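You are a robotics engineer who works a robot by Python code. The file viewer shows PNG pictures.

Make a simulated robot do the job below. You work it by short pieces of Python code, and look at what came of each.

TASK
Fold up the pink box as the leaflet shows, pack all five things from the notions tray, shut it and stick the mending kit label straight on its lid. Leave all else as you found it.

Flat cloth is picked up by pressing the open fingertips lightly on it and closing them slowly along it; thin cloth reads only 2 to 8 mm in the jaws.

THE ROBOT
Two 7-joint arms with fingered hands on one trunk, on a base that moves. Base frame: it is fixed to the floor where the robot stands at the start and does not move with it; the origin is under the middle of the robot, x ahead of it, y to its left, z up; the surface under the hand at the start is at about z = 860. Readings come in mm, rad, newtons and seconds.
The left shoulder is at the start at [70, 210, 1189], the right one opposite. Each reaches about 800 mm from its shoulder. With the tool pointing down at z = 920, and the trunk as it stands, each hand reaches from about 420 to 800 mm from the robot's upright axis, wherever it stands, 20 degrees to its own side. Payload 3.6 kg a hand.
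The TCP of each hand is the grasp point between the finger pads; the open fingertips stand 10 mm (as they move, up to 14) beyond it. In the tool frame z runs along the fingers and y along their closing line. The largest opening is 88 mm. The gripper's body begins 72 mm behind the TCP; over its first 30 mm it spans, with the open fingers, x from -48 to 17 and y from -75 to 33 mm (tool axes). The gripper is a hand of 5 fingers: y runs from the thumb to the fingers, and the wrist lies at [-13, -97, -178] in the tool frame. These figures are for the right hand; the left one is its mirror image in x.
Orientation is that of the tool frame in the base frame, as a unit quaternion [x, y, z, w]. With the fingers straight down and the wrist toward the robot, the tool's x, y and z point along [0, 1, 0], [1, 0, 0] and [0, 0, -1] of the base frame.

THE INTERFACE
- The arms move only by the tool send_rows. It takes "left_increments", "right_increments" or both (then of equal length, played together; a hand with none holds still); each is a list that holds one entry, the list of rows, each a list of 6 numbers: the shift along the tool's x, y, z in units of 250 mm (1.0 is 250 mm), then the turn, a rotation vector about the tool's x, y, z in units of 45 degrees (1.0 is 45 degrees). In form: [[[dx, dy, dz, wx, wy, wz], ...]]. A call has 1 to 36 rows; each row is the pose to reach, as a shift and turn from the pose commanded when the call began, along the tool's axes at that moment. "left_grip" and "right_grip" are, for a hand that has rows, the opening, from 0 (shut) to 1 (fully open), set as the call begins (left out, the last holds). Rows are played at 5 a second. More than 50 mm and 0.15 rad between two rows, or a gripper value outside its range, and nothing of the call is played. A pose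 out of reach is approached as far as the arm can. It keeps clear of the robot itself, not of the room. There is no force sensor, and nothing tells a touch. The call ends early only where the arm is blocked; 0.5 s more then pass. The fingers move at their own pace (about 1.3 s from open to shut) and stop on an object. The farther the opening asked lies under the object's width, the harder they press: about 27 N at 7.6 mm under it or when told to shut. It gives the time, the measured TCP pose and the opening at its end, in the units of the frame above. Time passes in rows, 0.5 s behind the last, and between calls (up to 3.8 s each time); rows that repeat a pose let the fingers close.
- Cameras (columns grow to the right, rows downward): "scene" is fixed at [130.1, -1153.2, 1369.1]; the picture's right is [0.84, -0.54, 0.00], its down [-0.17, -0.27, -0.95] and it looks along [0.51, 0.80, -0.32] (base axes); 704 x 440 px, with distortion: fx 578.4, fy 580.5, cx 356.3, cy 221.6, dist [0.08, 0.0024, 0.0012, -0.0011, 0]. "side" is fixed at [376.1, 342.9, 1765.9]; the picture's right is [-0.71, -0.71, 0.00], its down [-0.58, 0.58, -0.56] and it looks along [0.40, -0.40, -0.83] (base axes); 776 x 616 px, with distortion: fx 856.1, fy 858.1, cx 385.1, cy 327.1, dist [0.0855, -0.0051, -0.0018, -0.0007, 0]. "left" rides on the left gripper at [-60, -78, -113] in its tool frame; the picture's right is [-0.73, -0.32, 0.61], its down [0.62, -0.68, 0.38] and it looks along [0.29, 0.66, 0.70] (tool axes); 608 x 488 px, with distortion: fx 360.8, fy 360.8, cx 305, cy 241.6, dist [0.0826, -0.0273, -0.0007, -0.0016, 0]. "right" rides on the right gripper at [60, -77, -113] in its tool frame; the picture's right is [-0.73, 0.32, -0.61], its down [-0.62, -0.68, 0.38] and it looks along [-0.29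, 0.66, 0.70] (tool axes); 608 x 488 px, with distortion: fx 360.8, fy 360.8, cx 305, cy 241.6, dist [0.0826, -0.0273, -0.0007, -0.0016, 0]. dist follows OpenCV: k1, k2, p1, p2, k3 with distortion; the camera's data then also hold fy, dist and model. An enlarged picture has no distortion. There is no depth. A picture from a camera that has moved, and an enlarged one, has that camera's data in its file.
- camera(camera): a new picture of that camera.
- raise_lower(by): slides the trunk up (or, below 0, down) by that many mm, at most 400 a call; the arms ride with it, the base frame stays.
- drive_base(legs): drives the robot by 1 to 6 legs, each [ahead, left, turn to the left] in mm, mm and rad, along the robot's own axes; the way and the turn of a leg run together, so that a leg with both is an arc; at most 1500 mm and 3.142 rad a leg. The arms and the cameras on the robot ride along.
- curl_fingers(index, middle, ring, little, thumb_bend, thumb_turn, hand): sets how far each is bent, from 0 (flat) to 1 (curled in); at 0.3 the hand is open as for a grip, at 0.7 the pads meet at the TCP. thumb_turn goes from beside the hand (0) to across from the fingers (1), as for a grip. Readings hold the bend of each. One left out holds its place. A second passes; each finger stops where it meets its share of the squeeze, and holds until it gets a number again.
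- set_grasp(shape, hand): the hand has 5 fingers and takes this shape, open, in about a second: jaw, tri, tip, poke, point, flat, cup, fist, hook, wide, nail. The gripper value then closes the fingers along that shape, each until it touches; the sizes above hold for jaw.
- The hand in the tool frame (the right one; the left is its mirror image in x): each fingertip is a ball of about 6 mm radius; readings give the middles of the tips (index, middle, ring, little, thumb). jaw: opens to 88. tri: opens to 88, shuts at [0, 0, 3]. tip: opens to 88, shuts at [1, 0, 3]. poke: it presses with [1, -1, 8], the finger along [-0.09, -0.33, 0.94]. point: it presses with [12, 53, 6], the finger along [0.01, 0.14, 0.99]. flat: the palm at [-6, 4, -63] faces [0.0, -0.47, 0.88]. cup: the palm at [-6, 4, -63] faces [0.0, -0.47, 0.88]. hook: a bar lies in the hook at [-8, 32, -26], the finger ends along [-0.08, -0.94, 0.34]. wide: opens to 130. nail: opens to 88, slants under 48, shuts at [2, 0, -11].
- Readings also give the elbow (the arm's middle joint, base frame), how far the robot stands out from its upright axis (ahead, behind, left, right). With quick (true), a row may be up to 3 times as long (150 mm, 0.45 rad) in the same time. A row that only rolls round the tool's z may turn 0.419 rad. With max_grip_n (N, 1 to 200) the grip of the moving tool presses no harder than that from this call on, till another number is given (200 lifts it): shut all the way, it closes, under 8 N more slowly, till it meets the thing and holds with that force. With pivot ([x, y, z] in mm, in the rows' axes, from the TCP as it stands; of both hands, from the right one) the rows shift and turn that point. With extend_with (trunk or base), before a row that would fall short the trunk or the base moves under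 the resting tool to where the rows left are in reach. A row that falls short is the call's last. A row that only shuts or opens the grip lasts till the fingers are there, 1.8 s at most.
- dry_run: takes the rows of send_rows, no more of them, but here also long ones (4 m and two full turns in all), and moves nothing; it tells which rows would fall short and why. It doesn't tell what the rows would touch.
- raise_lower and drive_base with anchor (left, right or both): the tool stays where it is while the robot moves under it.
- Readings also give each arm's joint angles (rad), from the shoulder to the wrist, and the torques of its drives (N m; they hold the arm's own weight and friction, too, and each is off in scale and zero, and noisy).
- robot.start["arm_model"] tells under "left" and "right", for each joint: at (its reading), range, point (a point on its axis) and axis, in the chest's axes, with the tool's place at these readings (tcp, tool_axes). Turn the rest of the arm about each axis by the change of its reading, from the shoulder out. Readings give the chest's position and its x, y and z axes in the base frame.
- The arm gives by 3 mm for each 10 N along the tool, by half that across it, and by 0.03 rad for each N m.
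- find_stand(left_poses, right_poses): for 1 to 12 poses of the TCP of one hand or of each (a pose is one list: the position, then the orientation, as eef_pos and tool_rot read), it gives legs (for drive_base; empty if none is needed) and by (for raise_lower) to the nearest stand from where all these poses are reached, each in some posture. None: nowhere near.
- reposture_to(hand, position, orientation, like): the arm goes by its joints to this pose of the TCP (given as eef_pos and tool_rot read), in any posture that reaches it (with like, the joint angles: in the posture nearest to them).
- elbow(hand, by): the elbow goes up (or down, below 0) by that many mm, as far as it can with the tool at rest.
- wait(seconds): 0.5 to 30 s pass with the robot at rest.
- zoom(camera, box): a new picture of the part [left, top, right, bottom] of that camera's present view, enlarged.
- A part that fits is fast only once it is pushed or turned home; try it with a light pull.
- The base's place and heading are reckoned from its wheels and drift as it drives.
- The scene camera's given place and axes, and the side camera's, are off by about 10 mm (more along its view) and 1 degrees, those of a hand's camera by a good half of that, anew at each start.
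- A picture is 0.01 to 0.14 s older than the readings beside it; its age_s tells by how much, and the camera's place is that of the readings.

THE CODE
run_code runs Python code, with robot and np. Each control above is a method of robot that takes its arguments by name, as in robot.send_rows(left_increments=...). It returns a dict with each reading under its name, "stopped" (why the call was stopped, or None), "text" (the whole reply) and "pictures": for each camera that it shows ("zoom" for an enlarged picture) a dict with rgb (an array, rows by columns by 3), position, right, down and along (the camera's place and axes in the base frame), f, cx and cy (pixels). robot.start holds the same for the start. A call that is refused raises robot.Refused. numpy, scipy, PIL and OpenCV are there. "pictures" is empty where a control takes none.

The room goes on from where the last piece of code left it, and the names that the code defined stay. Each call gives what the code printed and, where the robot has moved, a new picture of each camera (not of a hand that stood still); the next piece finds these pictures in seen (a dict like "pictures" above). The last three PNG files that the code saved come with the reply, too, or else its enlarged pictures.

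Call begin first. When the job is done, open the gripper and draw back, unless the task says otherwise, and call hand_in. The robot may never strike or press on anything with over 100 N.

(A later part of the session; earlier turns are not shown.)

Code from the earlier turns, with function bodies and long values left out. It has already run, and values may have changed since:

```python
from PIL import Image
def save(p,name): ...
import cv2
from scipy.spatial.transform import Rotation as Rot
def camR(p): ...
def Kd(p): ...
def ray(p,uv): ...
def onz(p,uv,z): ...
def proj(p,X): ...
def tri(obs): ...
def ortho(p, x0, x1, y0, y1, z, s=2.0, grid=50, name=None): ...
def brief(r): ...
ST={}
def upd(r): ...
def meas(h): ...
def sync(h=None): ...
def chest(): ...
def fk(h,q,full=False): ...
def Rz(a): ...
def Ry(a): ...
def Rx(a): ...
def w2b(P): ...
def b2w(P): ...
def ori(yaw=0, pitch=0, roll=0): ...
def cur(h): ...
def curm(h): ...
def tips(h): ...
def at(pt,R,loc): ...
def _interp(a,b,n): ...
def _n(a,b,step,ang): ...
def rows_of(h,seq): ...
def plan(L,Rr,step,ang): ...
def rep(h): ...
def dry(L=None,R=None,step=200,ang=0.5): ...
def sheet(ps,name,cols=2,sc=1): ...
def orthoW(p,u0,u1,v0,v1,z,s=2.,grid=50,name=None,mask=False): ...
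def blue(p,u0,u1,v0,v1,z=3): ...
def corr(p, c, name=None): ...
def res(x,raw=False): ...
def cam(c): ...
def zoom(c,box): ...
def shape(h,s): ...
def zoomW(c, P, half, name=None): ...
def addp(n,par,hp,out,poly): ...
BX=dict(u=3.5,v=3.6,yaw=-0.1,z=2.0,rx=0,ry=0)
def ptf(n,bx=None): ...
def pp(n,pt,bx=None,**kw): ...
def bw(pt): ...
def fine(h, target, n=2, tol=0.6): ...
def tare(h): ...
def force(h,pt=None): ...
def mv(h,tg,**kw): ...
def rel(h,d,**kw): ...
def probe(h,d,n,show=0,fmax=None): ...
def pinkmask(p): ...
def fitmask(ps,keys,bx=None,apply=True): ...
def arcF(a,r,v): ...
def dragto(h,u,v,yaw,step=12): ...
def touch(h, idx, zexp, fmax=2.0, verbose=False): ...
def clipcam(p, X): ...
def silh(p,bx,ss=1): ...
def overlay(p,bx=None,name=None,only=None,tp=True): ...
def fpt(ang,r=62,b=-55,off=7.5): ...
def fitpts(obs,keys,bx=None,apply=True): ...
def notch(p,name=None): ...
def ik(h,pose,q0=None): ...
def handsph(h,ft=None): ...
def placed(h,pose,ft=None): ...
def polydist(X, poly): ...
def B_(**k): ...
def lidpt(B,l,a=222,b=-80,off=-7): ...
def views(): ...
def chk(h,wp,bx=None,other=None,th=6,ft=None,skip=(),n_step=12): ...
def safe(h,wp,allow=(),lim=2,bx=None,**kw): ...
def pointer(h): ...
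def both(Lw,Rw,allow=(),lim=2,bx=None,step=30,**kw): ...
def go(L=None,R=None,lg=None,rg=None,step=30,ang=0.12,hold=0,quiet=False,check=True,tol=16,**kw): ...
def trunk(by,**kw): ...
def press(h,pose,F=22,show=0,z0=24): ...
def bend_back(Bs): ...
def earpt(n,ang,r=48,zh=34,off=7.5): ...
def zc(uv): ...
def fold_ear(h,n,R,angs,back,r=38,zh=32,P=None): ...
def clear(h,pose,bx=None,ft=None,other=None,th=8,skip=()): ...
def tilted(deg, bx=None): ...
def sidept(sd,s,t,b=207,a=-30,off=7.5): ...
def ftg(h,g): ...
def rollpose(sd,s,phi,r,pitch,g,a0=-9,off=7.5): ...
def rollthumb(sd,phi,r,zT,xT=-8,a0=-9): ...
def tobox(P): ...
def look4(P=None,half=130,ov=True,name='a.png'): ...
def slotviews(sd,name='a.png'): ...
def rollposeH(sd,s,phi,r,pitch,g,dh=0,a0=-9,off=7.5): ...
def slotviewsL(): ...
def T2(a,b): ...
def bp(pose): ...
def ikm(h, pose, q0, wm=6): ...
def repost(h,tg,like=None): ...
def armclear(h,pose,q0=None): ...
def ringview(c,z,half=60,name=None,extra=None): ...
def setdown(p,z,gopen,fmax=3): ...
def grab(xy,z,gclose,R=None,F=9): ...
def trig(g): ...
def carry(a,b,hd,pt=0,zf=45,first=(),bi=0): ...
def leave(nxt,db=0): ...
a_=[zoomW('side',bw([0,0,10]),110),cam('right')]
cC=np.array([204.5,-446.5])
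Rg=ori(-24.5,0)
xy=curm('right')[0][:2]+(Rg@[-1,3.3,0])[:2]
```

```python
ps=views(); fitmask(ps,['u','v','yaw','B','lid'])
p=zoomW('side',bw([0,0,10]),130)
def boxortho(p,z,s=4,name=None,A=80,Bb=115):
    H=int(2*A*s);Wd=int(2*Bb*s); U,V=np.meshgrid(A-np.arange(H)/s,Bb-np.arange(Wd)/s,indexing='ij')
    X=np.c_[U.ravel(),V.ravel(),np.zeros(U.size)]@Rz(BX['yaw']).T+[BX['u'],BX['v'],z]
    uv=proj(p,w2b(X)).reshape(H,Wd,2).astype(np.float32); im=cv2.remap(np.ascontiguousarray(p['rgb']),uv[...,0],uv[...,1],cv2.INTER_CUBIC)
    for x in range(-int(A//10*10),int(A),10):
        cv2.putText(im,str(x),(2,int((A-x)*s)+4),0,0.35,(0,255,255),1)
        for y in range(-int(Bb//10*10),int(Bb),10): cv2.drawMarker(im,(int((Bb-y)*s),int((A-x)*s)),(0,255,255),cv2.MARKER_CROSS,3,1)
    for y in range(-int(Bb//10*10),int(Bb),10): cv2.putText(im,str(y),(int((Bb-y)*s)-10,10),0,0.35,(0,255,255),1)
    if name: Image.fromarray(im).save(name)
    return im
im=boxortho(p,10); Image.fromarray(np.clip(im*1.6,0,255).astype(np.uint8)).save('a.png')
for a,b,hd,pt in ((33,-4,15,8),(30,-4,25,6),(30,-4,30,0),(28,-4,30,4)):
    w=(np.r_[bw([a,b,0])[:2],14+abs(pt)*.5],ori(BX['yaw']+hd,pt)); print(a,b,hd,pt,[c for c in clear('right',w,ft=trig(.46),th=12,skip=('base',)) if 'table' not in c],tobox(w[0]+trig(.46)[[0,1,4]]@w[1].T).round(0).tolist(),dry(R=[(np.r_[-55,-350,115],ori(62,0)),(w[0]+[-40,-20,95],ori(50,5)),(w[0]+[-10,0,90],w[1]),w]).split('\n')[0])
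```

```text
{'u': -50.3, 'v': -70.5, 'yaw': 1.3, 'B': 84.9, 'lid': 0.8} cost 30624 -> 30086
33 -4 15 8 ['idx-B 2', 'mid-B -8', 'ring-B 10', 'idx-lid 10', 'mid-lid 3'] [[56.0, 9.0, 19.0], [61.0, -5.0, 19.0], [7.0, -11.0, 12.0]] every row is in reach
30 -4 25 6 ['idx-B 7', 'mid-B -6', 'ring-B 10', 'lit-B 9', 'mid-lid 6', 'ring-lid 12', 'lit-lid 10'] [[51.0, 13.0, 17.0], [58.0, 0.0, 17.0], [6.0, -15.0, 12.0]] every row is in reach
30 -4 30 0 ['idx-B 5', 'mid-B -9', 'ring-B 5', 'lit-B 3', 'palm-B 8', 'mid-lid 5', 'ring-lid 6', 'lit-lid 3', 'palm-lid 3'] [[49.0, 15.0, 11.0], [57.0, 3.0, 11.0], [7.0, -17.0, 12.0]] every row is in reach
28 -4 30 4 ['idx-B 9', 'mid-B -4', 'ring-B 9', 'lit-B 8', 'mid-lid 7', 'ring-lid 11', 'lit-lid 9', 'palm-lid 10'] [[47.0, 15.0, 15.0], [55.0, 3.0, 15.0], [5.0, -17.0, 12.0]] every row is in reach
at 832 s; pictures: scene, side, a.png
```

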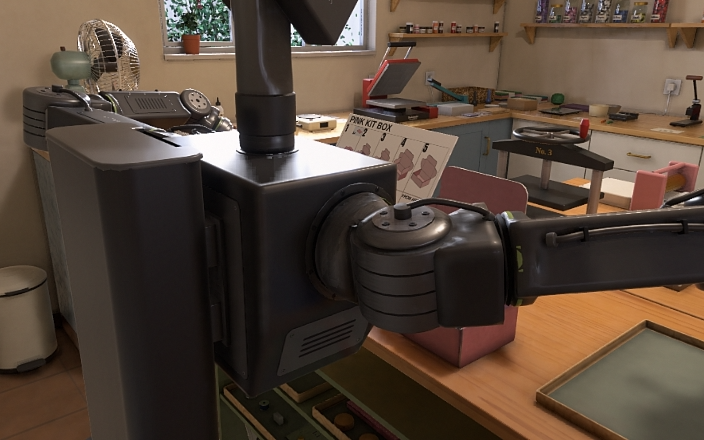

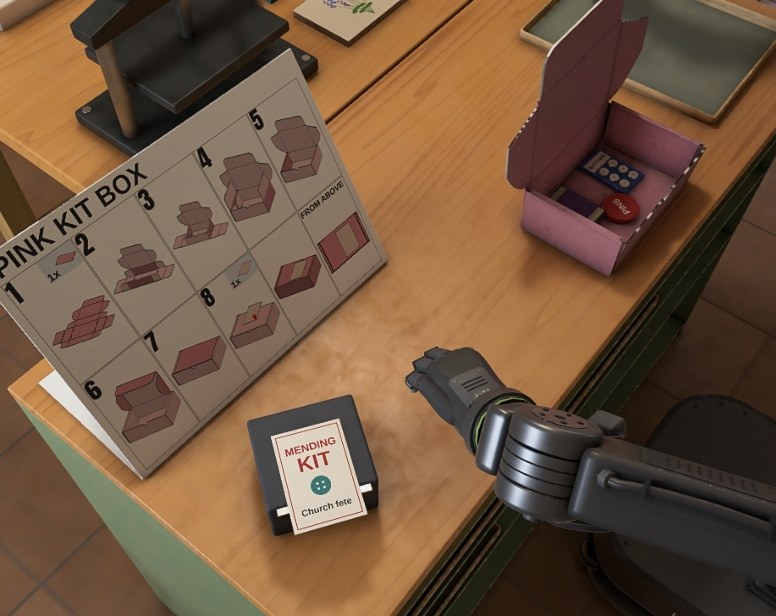

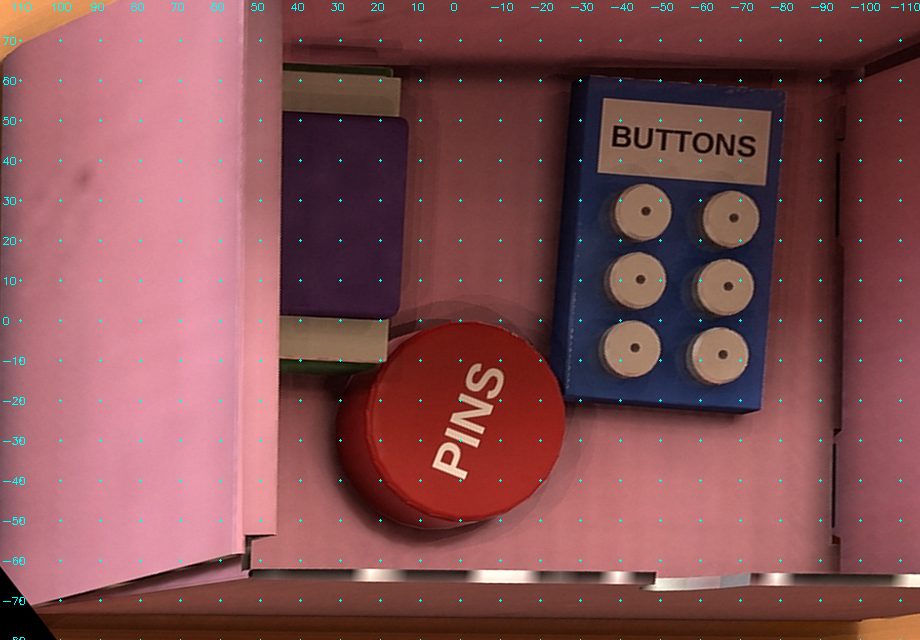

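```python
for a,b,hd,pt in ((26,-3,35,14),(25,-3,30,12),(24,-3,30,10)):
    w=(np.r_[bw([a,b,0])[:2],14+abs(pt)*.5],ori(BX['yaw']+hd,pt)); print(a,b,hd,pt,[c for c in clear('right',w,ft=trig(.46),th=12,skip=('base',)) if 'table' not in c],tobox(w[0]+trig(.46)[[0,1,4]]@w[1].T).round(0).tolist())
Rp=ori(BX['yaw']+31,12); p=bw([25,-3,0])
w=[(np.r_[110,-420,105],ori(0,0)),(np.r_[-55,-350,115],ori(50,0)),(np.r_[-75,-200,115],ori(55,6)),(np.r_[p[:2]-[18,8],108],ori(40,12)),(np.r_[p[:2]-[6,0],65],Rp),(np.r_[p[:2],38],Rp)]
print(chk('right',w,th=12))
safe('right',w,step=22,ang=0.08,hold=1,allow=('tray',)); fine('right',w[-1])
sheet([zoomW('side',bw([0,0,10]),110),zoomW('right',bw([25,-3,14]),70)],'a.png'); print(ST['right_grip_width'])
```

```text
26 -3 35 14 ['mid-B 5', 'mid-lid 10'] [[43.0, 17.0, 24.0], [52.0, 6.0, 25.0], [5.0, -18.0, 12.0]]
25 -3 30 12 ['mid-B 4', 'mid-lid 10'] [[44.0, 16.0, 23.0], [52.0, 4.0, 23.0], [3.0, -16.0, 12.0]]
24 -3 30 10 ['mid-B 4', 'mid-lid 11'] [[43.0, 16.0, 21.0], [51.0, 4.0, 21.0], [1.0, -16.0, 12.0]]
{'mid-B': (8.0, 54), 'mid-lid': (8.0, 54)}
right P [-23.9 -73.1  37.1] err [ 1.4 -0.2 -0.9] rerr [-0.   0.   0.2] w 16.5 q [1.51, 0.4, -1.89, 2.11, 0.44, -1.11, 1.52] elb [-106.7 -436.1  268. ]
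16.5
at 841 s; pictures: scene, right, side, a.png
```

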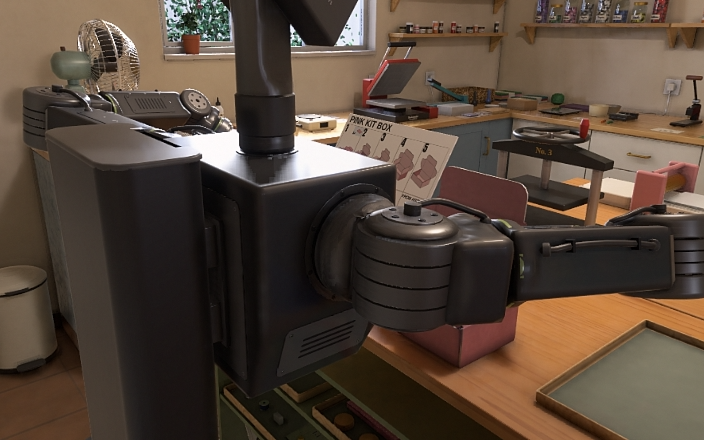

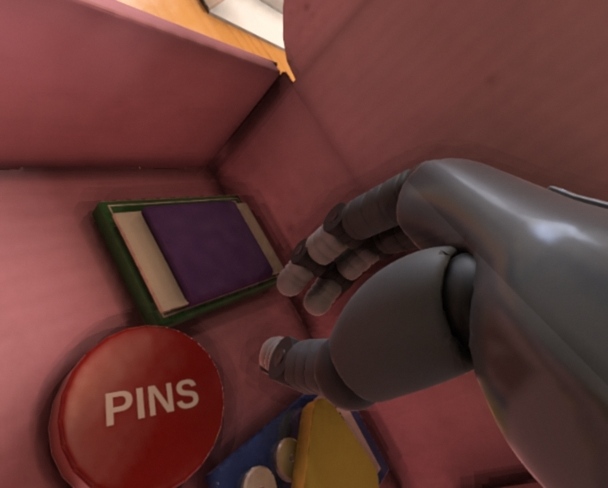

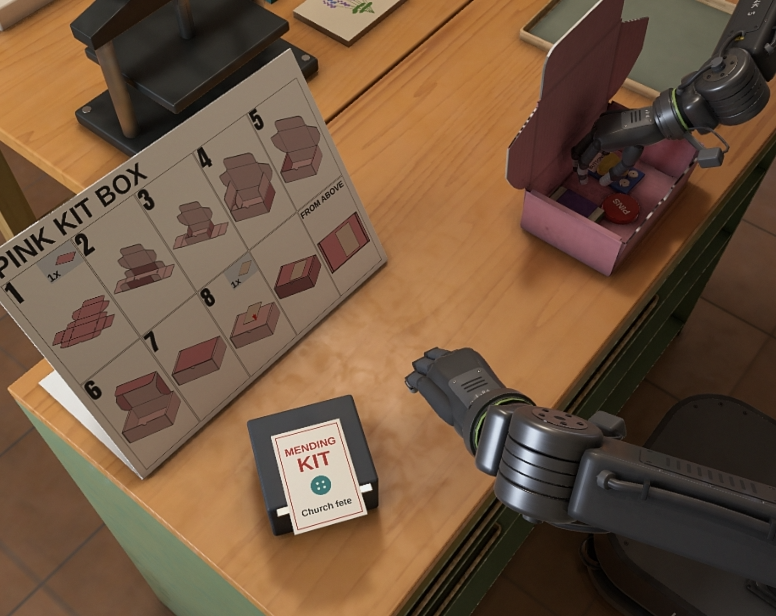

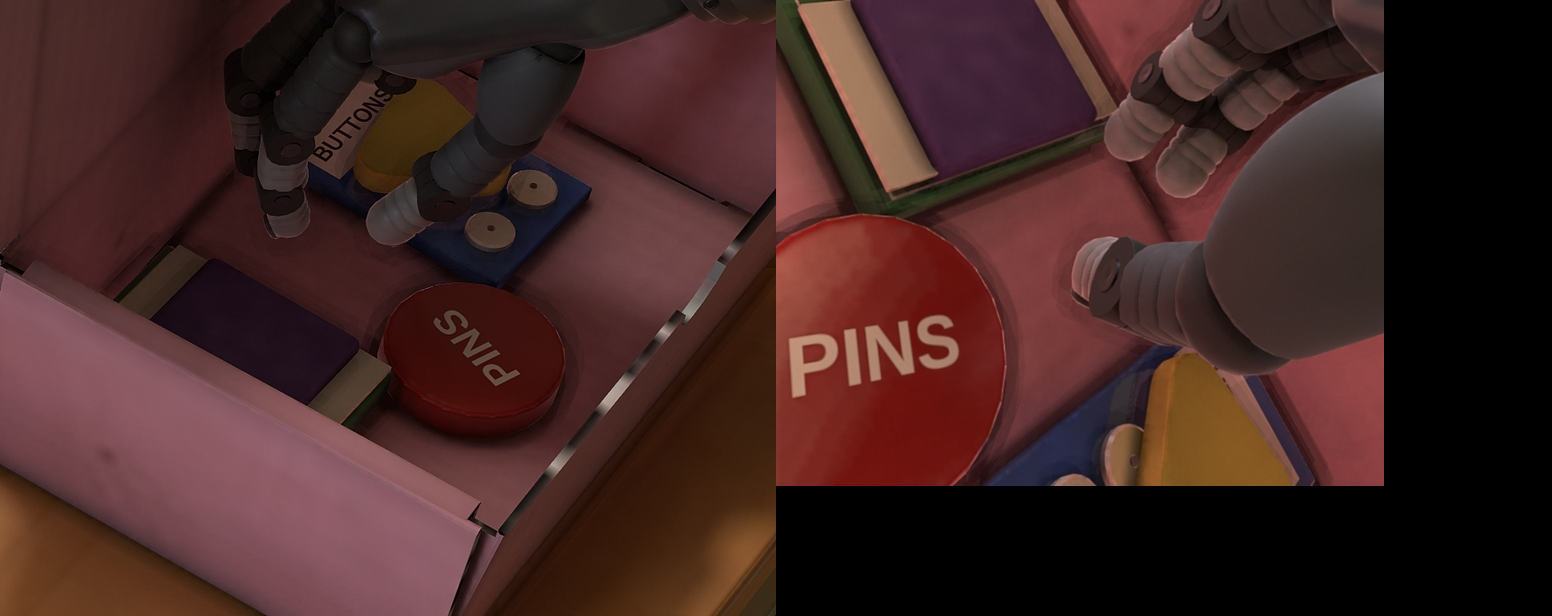

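```python
P,R=cur('right')
safe('right',[(P+[-8,0,30],R),(np.r_[-50,-85,115],ori(45,10)),(np.r_[-70,-150,125],ori(70,0))],step=30,hold=1)
mv('right',cur('right'),rg=1.0,hold=5,quiet=True)
p=zoomW('side',bw([20,-40,10]),70); pr=cam('right'); q=zoomW('right',bw([25,-50,15]),55)
sheet([p,pr,q,zoomW('side',bw([0,0,10]),130)],'a.png')
```

```text
right P [ -68.4 -150.8  124.2] err [ 1.6 -0.8 -0.8] rerr [0.1 0.1 0. ] w 16.4 q [1.92, 0.7, -1.97, 2.2, 1.5, -0.66, 0.32] elb [-159.7 -518.2  377.6]
at 845 s; pictures: scene, right, side, a.png
```

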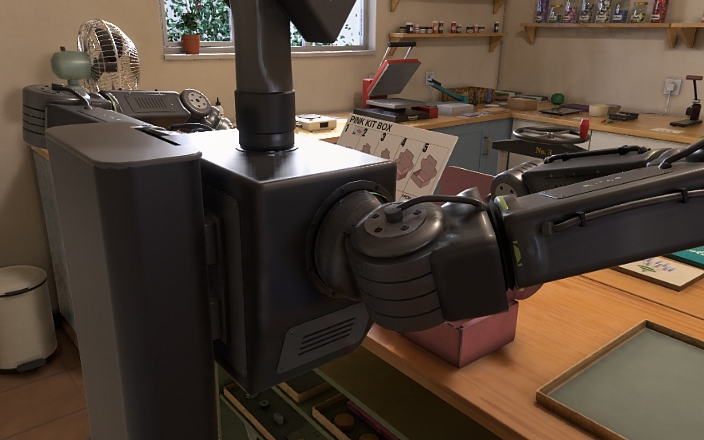

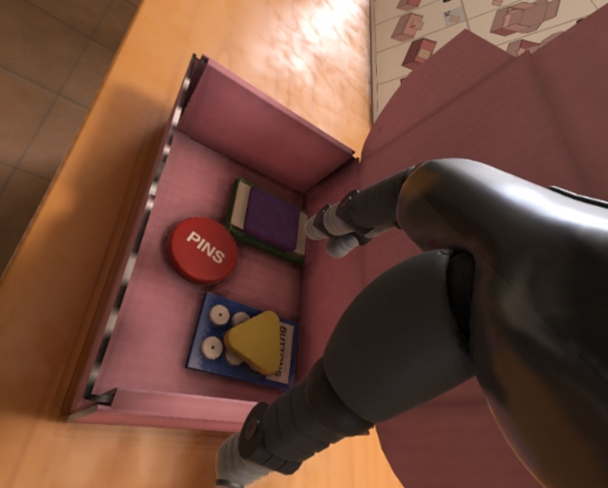

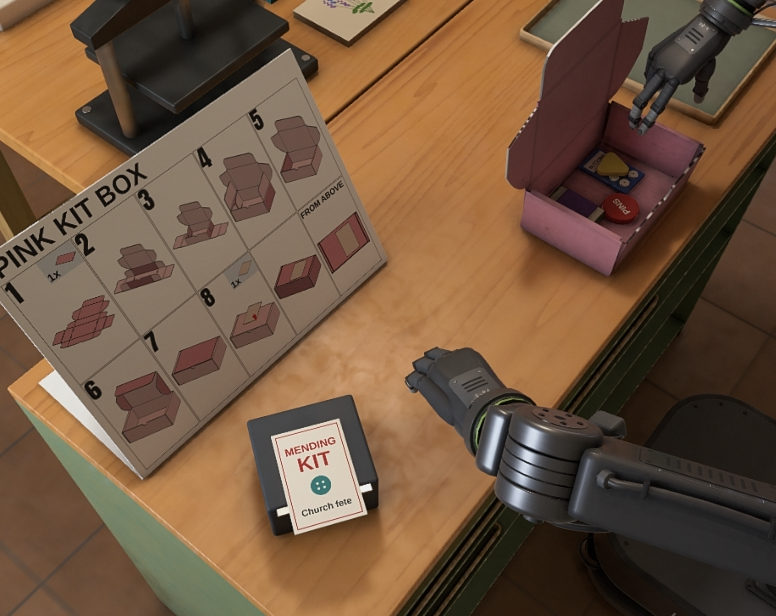

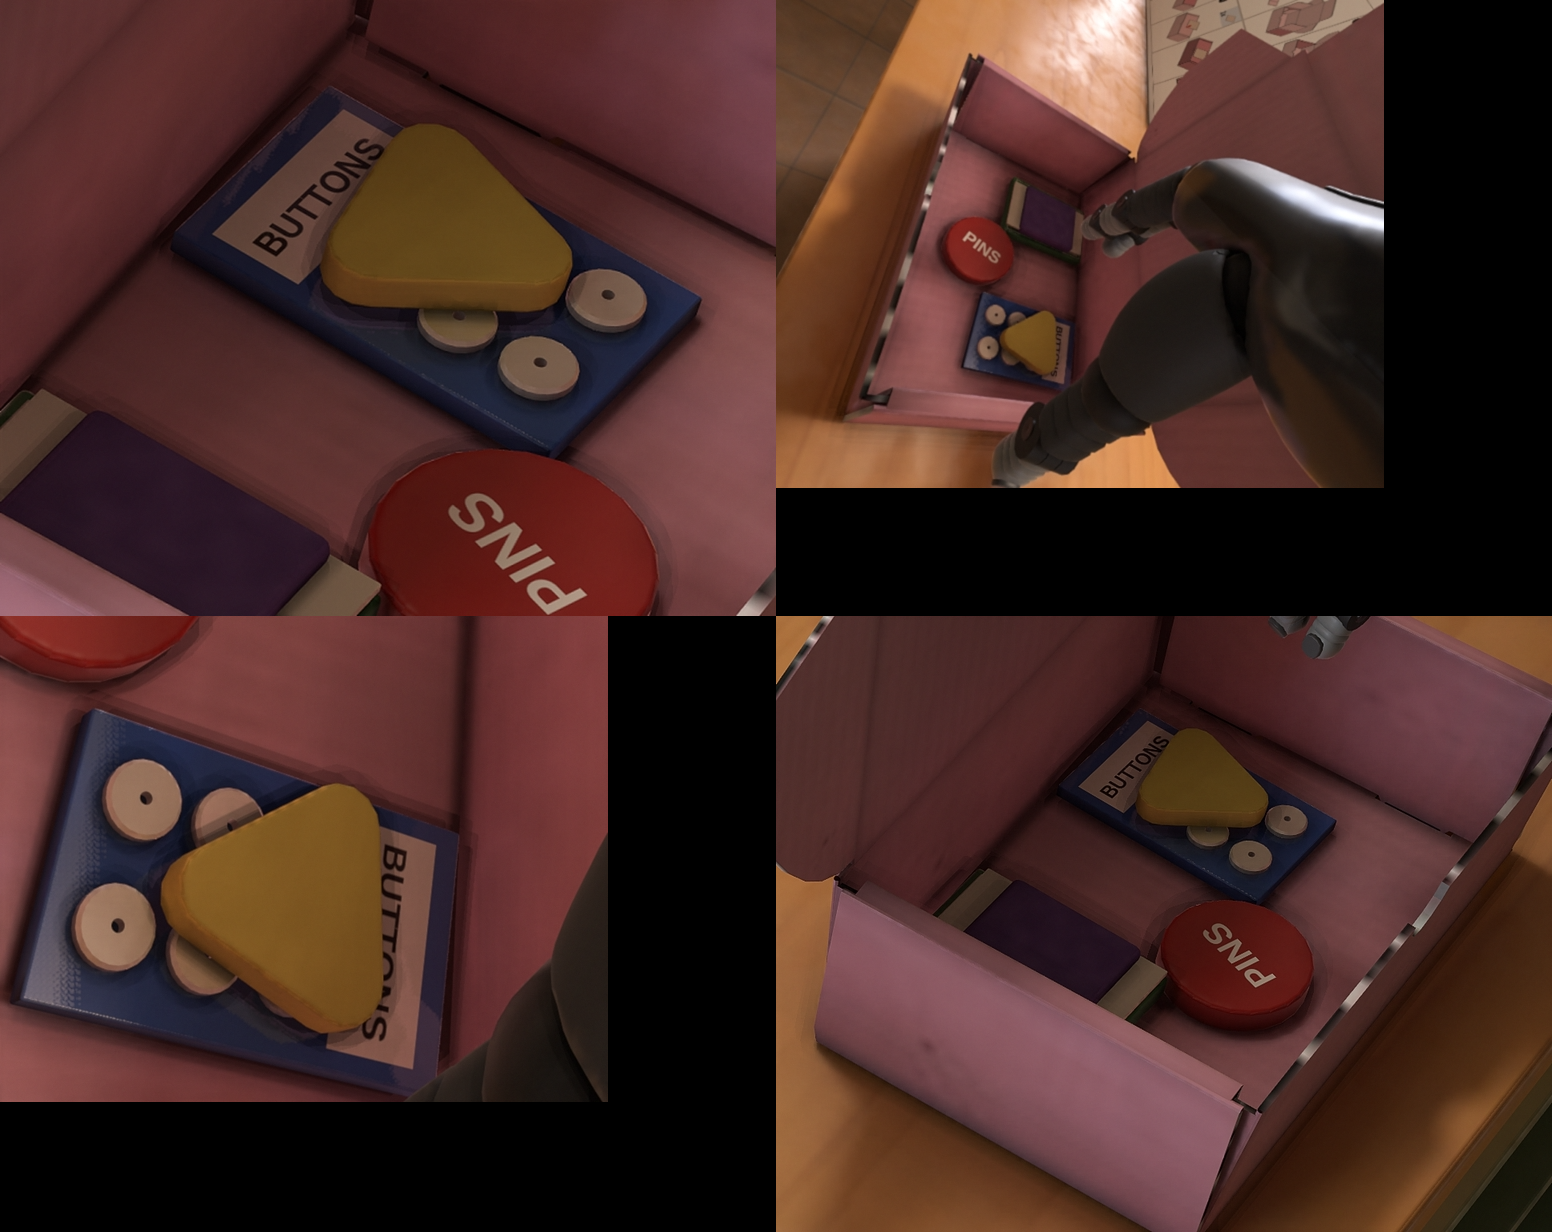

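```python
br=lambda im,k=1.6: np.clip(im*k,0,255).astype(np.uint8)
pr=cam('right'); fitmask([pr,cam('left'),cam('side')],['u','v','yaw'])
q=zoomW('right',bw([20,-25,15]),90); p=zoomW('side',bw([20,-25,10]),90)
sheet([br(boxortho(q,19.5,A=75,Bb=105)),br(boxortho(p,19.5,A=75,Bb=105))],'a.png')
```

```text
{'u': -50.3, 'v': -71.5, 'yaw': 1.2} cost 59652 -> 59433
at 845 s; pictures: a.png
```

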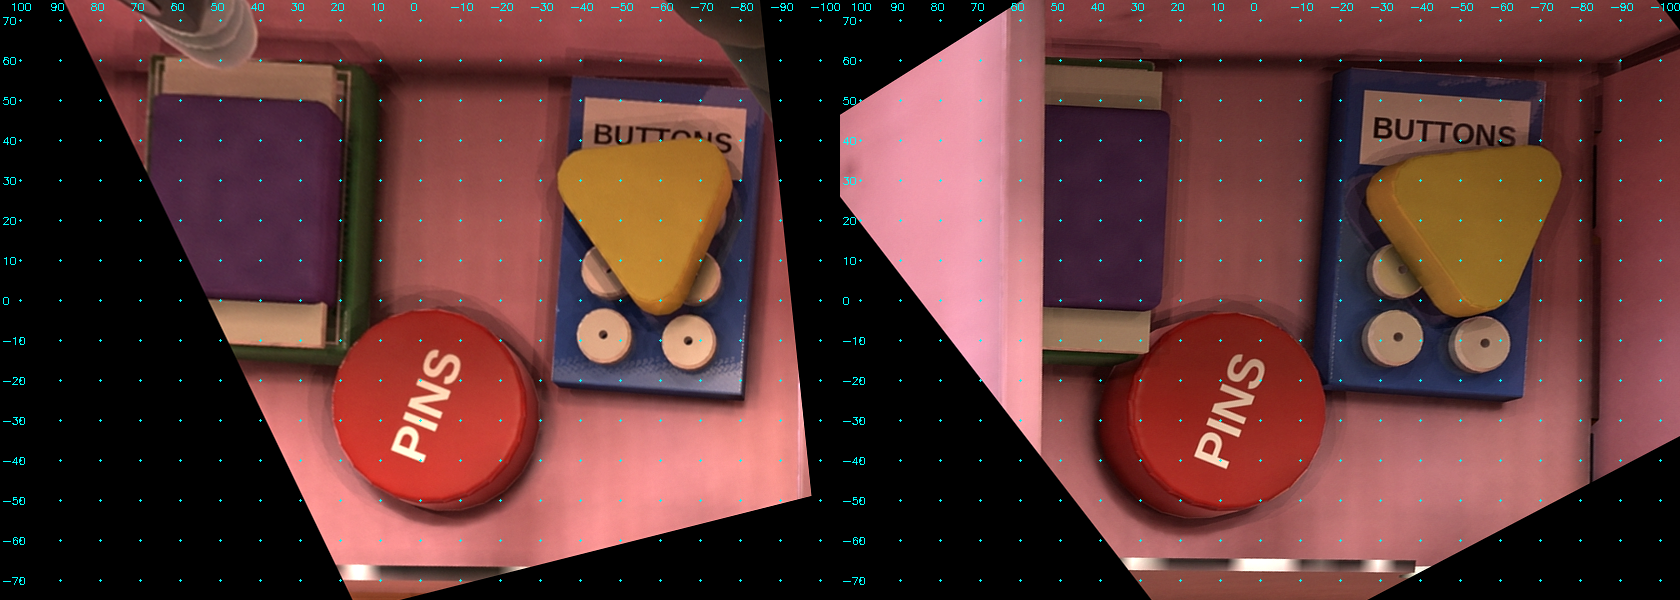

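```python
safe('right',[(np.r_[-90,-260,135],ori(65,15))],step=40,quiet=True)
trunk(110)
r=upd(robot.drive_base(legs=[[-85,58,0]])); sync(); print(r['stopped'],b2w(np.r_[r['robot x, y, heading'][:2],860]))
safe('left',[(np.r_[-150,190,210],ori(-55,20))],step=40)
rep('right')
pl=cam('left');pr=cam('right'); ps=views()
print('hand cams'); fitmask([pl,pr],['u','v','yaw'],apply=False)
print('fixed'); fitmask(ps,['u','v','yaw'],apply=False)
fitmask(ps+[pl,pr],['u','v','yaw','B','lid','tuck','dL','dR'])
sheet([overlay(p) for p in ps+[pl,pr]],'a.png')
```

```text
trunk None [338.4, -561.9, 1270.3]
None [-554.   -74.1    0. ]
left P [-149.   187.5  210.6] err [ 1.  -2.5  0.6] rerr [ 0.1  0.2 -0.1] w 39.7 q [1.13, 1.66, -1.4, 2.2, 2.19, -0.5, -0.91] elb [-480.2  444.1  413.2]
right P [-171.7 -205.9  242.9] err [ 1.9 -1.2  0. ] rerr [0.  0.1 0. ] w 87.9 q [1.93, 1.32, -2.05, 2.4, 1.64, -0.52, -0.13] elb [-381.  -573.5  433.8]
hand cams
{'u': -49.0, 'v': -72.3, 'yaw': 1.0} cost 27536 -> 27435
fixed
{'u': -50.1, 'v': -70.5, 'yaw': 1.4} cost 34074 -> 33954
{'u': -50.3, 'v': -71.3, 'yaw': 0.9, 'B': 84.7, 'lid': 1.1, 'tuck': 2.0, 'dL': 3.9, 'dR': 14.3} cost 61610 -> 61396
at 853 s; pictures: scene, right, left, side, a.png
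```

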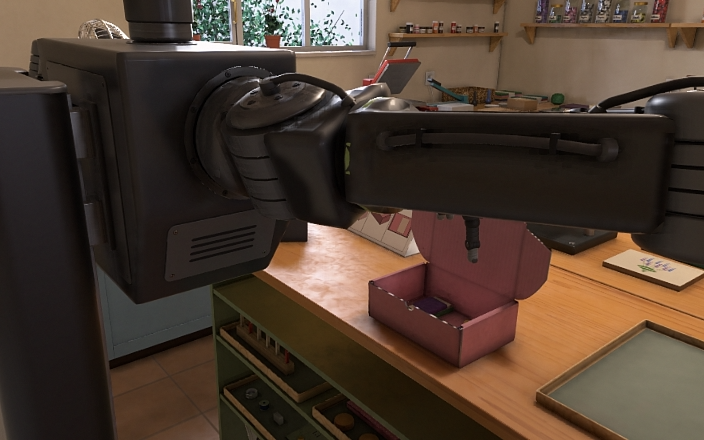

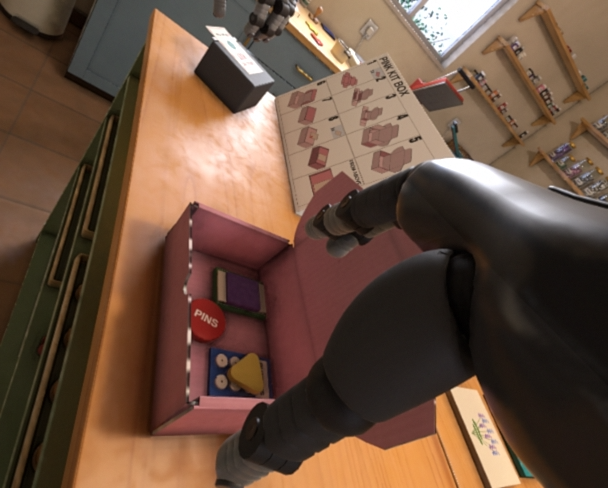

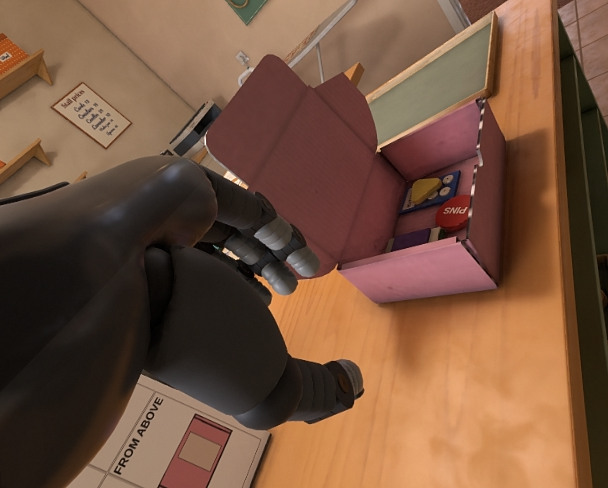

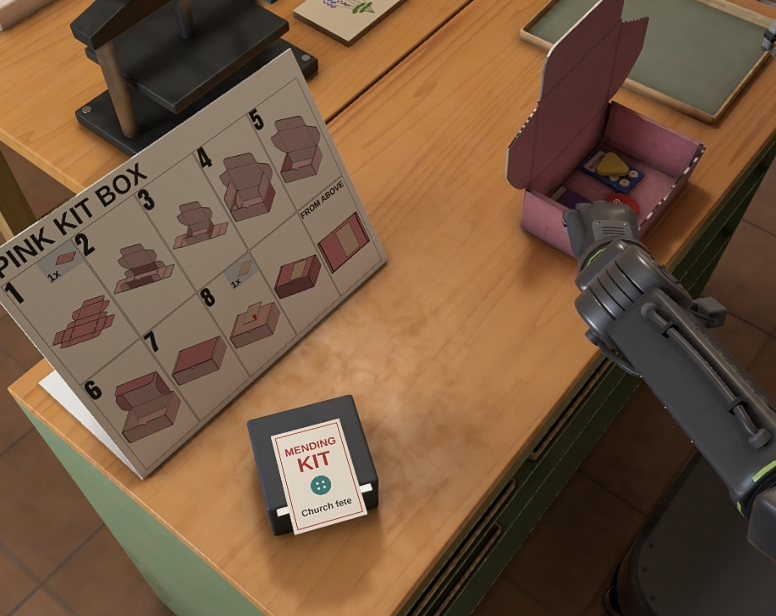

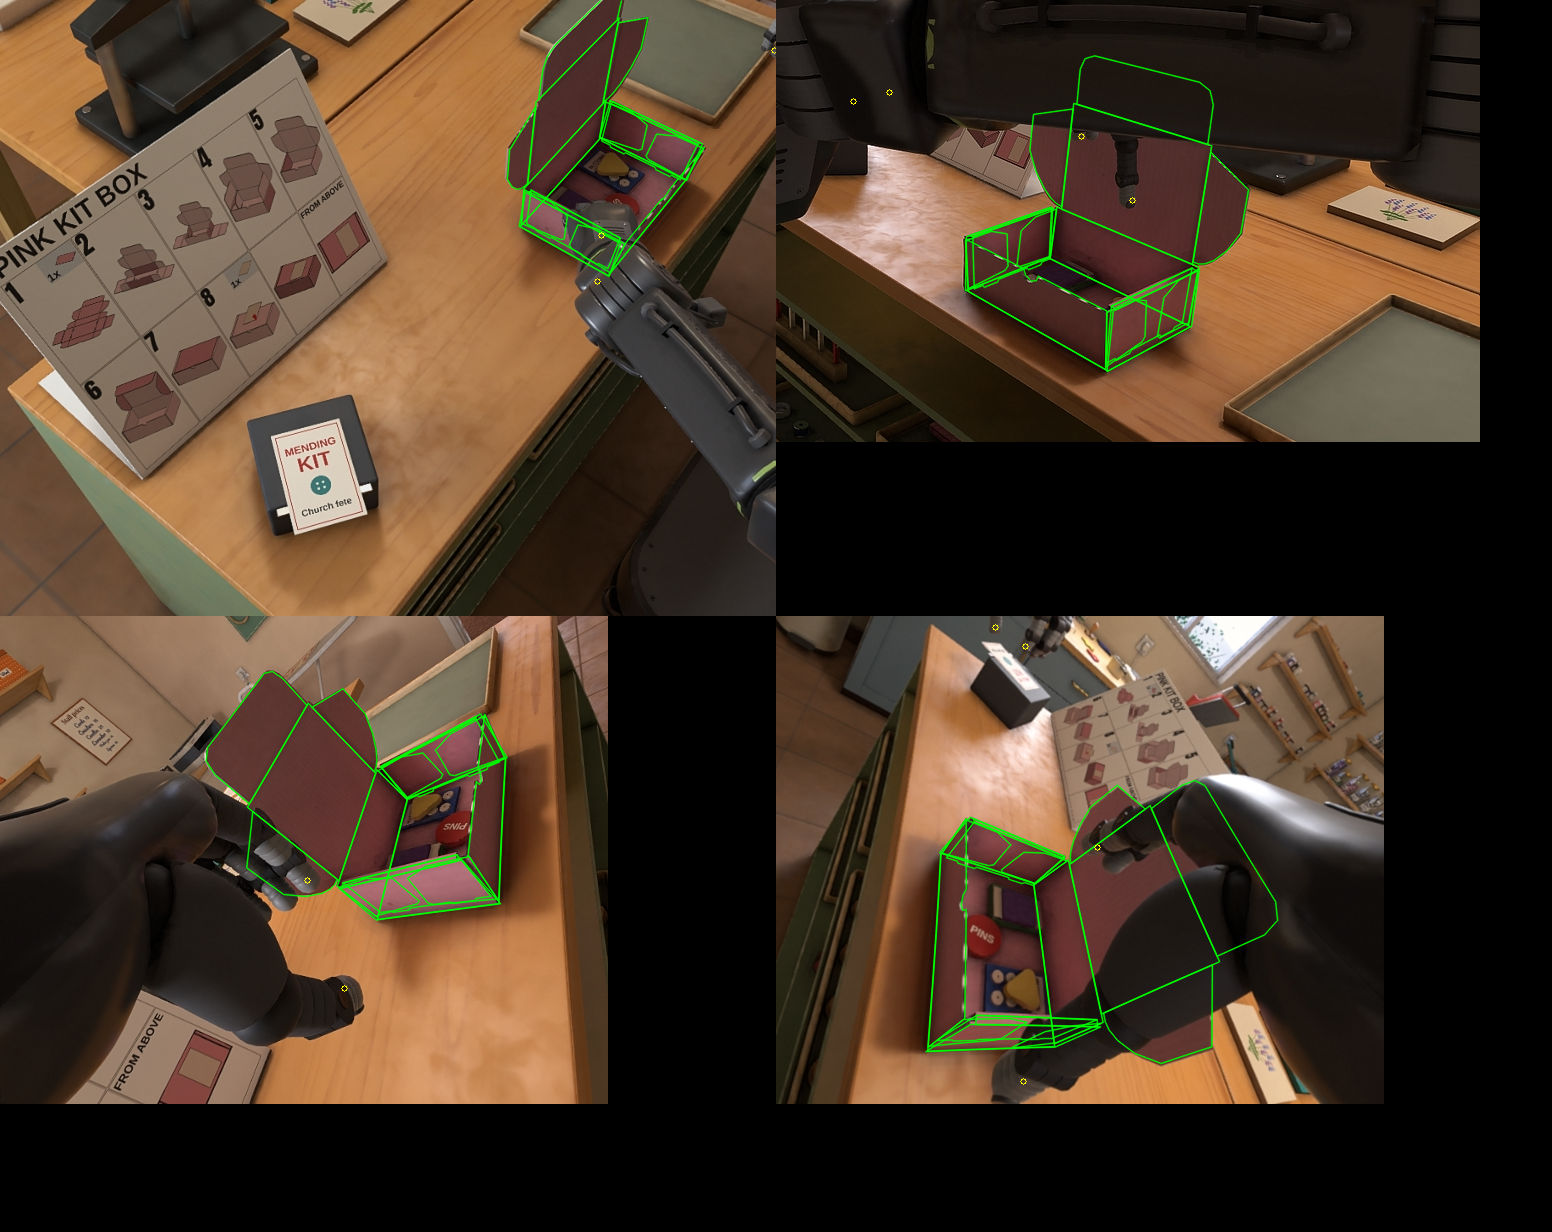

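```python
def Rlid(bx=None):
    R,_=ptf('lid',bx); b=dict(bx or BX); b.update(B=90,lid=90); R0_,_=ptf('lid',b); return R@R0_.T
def Eb(E,**k): return B_(lid=180-E-BX['B'],**k)
def corner(sd,E,phi,d=38,pitch=65,g=0.45,l=95,off=8,spin=0):
    # thumb tip on the dust flap's outer face, d from the crease
    sg=1 if sd=='L' else -1; b=Eb(E,**{'d'+sd:phi})
    T=pp('d'+sd,[139.5+l,sg*(97+d),-off],b)
    R=Rlid(b)@ori(BX['yaw']-sg*90,pitch)
    R=Rot.from_rotvec(Rz(BX['yaw'])@[0,np.radians(spin),0]).as_matrix()@R
    return at(T,R,[0,-(12.5+88*g)/2-.3,2])
def inlid(P,bx=None):
    R,t=ptf('lid',bx); q=(np.array(P)-t)@R; return np.stack([q[...,0]-139.5,q[...,1],-q[...,2]],-1)
print('E now',180-BX['B']-BX['lid'])
for pt in (55,62,70,78):
    for E,phi in ((94,0),(94,95),(80,92),(60,92),(35,92)):
        o=[]
        for sd,h in (('R','right'),('L','left')):
            w=corner(sd,E,phi,pitch=pt); q,e=ikm(h,w,np.array([1.3,1.0,-1.6,1.5,2.0,-0.8,0.]))
            o.append('%s e%.0f'%(np.round(q,1).tolist(),e))
        print(pt,E,phi,*o)
```

```text
E now 94.2
55 94 0 [1.1, 0.4, -1.3, 0.4, 2.9, -1.4, -0.3] e31 [1.1, 0.4, -1.3, 0.4, 2.9, -1.4, -0.3] e25
55 94 95 [1.0, 0.4, -1.3, 0.5, 2.9, -1.4, -0.3] e0 [0.9, 0.4, -0.8, 0.7, 2.4, -1.4, -0.2] e0
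55 80 92 [0.8, 0.4, -0.8, 0.8, 2.5, -1.4, -0.4] e0 [0.8, 0.5, -0.8, 0.9, 2.4, -1.3, -0.4] e0
55 60 92 [0.7, 0.5, -0.8, 1.0, 2.5, -1.3, -0.7] e0 [0.7, 0.5, -0.7, 1.1, 2.4, -1.3, -0.7] e0
55 35 92 [0.6, 0.5, -0.7, 1.1, 2.5, -1.3, -1.2] e0 [0.6, 0.6, -0.7, 1.2, 2.4, -1.3, -1.1] e0
62 94 0 [1.1, 0.3, -1.2, 0.3, 2.9, -1.4, -0.3] e14 [1.1, 0.3, -1.2, 0.3, 2.9, -1.4, -0.3] e9
62 94 95 [0.8, 0.4, -0.7, 0.8, 2.4, -1.3, -0.1] e0 [0.7, 0.4, -0.7, 0.9, 2.3, -1.2, -0.1] e0
62 80 92 [0.7, 0.5, -0.7, 1.0, 2.4, -1.2, -0.3] e0 [0.7, 0.5, -0.6, 1.0, 2.4, -1.2, -0.3] e0
62 60 92 [0.6, 0.5, -0.6, 1.1, 2.4, -1.2, -0.7] e0 [0.6, 0.5, -0.6, 1.1, 2.4, -1.2, -0.7] e0
62 35 92 [0.5, 0.5, -0.6, 1.1, 2.5, -1.3, -1.2] e0 [0.5, 0.5, -0.6, 1.2, 2.4, -1.3, -1.2] e0
70 94 0 [0.9, 0.3, -0.6, 0.5, 2.3, -1.3, -0.2] e0 [0.9, 0.4, -0.6, 0.6, 2.3, -1.3, -0.1] e0
70 94 95 [0.6, 0.4, -0.5, 1.0, 2.2, -1.1, 0.0] e0 [0.6, 0.5, -0.5, 1.1, 2.2, -1.1, 0.0] e0
70 80 92 [0.6, 0.5, -0.5, 1.1, 2.3, -1.1, -0.3] e0 [0.5, 0.5, -0.4, 1.2, 2.2, -1.1, -0.2] e0
70 60 92 [0.5, 0.4, -0.4, 1.2, 2.3, -1.2, -0.7] e0 [0.4, 0.5, -0.4, 1.2, 2.3, -1.1, -0.6] e0
70 35 92 [0.4, 0.4, -0.5, 1.1, 2.5, -1.3, -1.2] e0 [0.4, 0.4, -0.4, 1.1, 2.5, -1.3, -1.2] e0
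78 94 0 [0.7, 0.4, -0.5, 0.8, 2.2, -1.1, -0.1] e0 [0.7, 0.4, -0.4, 0.9, 2.2, -1.1, -0.0] e0
78 94 95 [0.5, 0.4, -0.4, 1.2, 2.1, -1.0, 0.1] e0 [0.5, 0.5, -0.4, 1.3, 2.1, -0.9, 0.1] e0
78 80 92 [0.4, 0.4, -0.3, 1.3, 2.2, -1.0, -0.2] e0 [0.4, 0.4, -0.3, 1.3, 2.1, -1.0, -0.2] e0
78 60 92 [0.4, 0.4, -0.3, 1.2, 2.3, -1.1, -0.7] e0 [0.3, 0.4, -0.3, 1.3, 2.3, -1.1, -0.6] e0
78 35 92 [0.4, 0.4, -0.4, 1.1, 2.5, -1.3, -1.3] e0 [0.3, 0.4, -0.3, 1.1, 2.5, -1.3, -1.3] e0
at 853 s; pictures: none, as the robot has not moved
```

```python
trunk(-60,anchor='both')
shape('right','jaw')
mv('right',cur('right'),rg=0.45,hold=3,quiet=True,max_grip_n=200)
E0=94
DP=[(5,48,76,72),(25,48,74,72),(45,47,72,74),(65,45,70,78),(80,42,68,84),(93,40,66,88)]
Wd=[corner('R',E0,phi,d=d,pitch=pt,l=l) for phi,d,pt,l in DP]
for (phi,d,pt,l),w in zip(DP,Wd):
    print(phi,w[0],clear('right',w,bx=Eb(E0,dR=phi),th=14),inlid(w[0]+ftg('right',.45)[[0,3,4]]@w[1].T).round(0).tolist())
w0=corner('R',E0,-15,d=48,pitch=76,l=72)
pre=(w0[0]+[0,-70,10],w0[1])
path=[(np.r_[-110,-340,200],ori(70,30)),pre,w0]
print(chk('right',path,th=15)); print(dry(R=path+Wd).split('\n')[0])
```

```text
trunk None [247.7, -511.8, 1213.4]
right jaw [0.3, 0.3, 0.37, 0.43, 0.3, 0.97] [[5.1, 49.2, 1.8], [-8.3, 50.0, 3.0], [-23.4, 42.6, 2.0], [-37.9, 39.2, -10.3], [0.1, -49.8, 1.0]] 88.0
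5 [  62.7 -210.6  141.4] ['thumb-dR -0'] [[77.0, -132.0, 54.0], [37.0, -145.0, 59.0], [72.0, -146.0, 4.0]]
25 [  45.7 -208.4  142.6] ['thumb-dR 1'] [[77.0, -128.0, 37.0], [37.0, -142.0, 42.0], [72.0, -144.0, -13.0]]
45 [  31.  -199.7  145.7] ['thumb-dR 1'] [[79.0, -119.0, 22.0], [39.0, -132.0, 28.0], [74.0, -136.0, -28.0]]
65 [  21.  -186.3  150.3] ['idx-lid 6', 'mid-lid 5', 'ring-lid 9', 'idx-dR 6', 'mid-dR 5', 'ring-dR 9', 'thumb-dR 1'] [[83.0, -104.0, 11.0], [43.0, -117.0, 18.0], [78.0, -123.0, -38.0]]
80 [  18.4 -174.4  156.5] ['idx-lid -0', 'mid-lid -0', 'ring-lid 3', 'lit-lid 9', 'idx-dR 1', 'mid-dR 2', 'ring-dR 3', 'lit-dR 9', 'thumb-dR 1'] [[89.0, -92.0, 8.0], [49.0, -104.0, 15.0], [84.0, -112.0, -40.0]]
93 [  17.8 -164.2  160.6] ['idx-lid -2', 'mid-lid -2', 'ring-lid 2', 'lit-lid 6', 'idx-dR 9', 'mid-dR 11', 'ring-dR 9', 'lit-dR 7', 'thumb-dR 0'] [[93.0, -81.0, 7.0], [53.0, -93.0, 14.0], [88.0, -103.0, -41.0]]
{}
every row is in reach
at 857 s; pictures: scene, right, side
```

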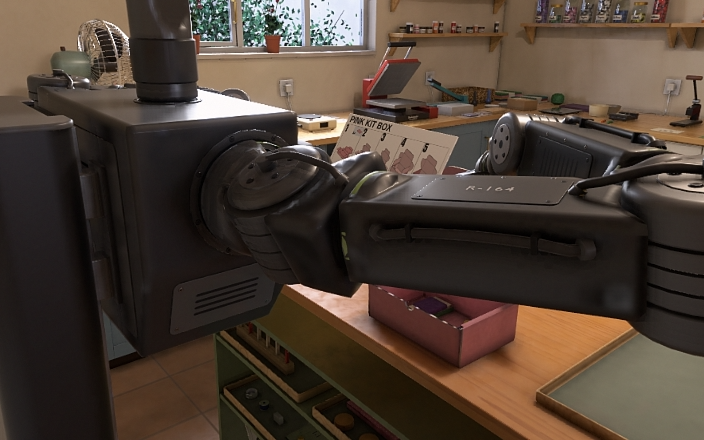

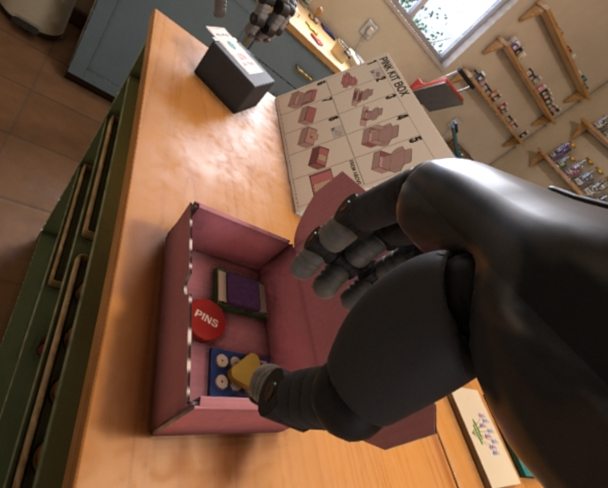

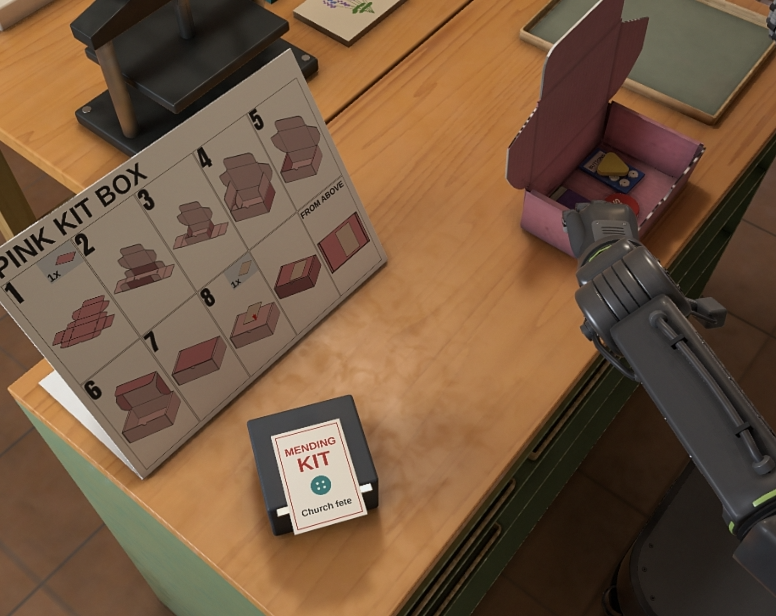

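```python
Wd=[corner('R',E0,phi,d=d,pitch=pt,l=l,g=0.6) for phi,d,pt,l in DP]
w0=corner('R',E0,-12,d=48,pitch=76,l=72,g=0.6)
path=[(np.r_[-110,-340,200],ori(70,30)),(w0[0]+[0,-70,10],w0[1]),w0]
safe('right',path,step=35,rg=0.6,hold=1)
tare('right')
mv('right',Wd[:3],step=6,hold=2); print(force('right',tips('right')[4]))
def allcams(): return views()+[cam('left'),cam('right')]
ps=allcams(); BX.update(dR=45); fitmask(ps[:3],['u','v','yaw','B','lid','dR'])
sheet([overlay(p) for p in ps],'a.png')
```

```text
right P [  79.8 -202.2  139.7] err [-3.2  3.3 -0.3] rerr [0.2 0.  0.1] w 50.6 q [0.91, 0.52, -0.85, 0.82, 2.57, -1.05, -0.1] elb [-256.2 -417.5  193.3]
right P [  39.2 -197.4  145.2] err [ 2.   0.2 -0. ] rerr [-0.2  0.  -0.1] w 51.5 q [0.77, 0.6, -0.75, 1.08, 2.48, -1.02, -0.01] elb [-284.9 -438.7  171.7]
[2.  2.4 1. ]
{'u': -61.8, 'v': -69.1, 'yaw': -4.9, 'B': 84.2, 'lid': 3.1, 'dR': 58.0} cost 56878 -> 50688
at 864 s; pictures: scene, right, side, a.png
```

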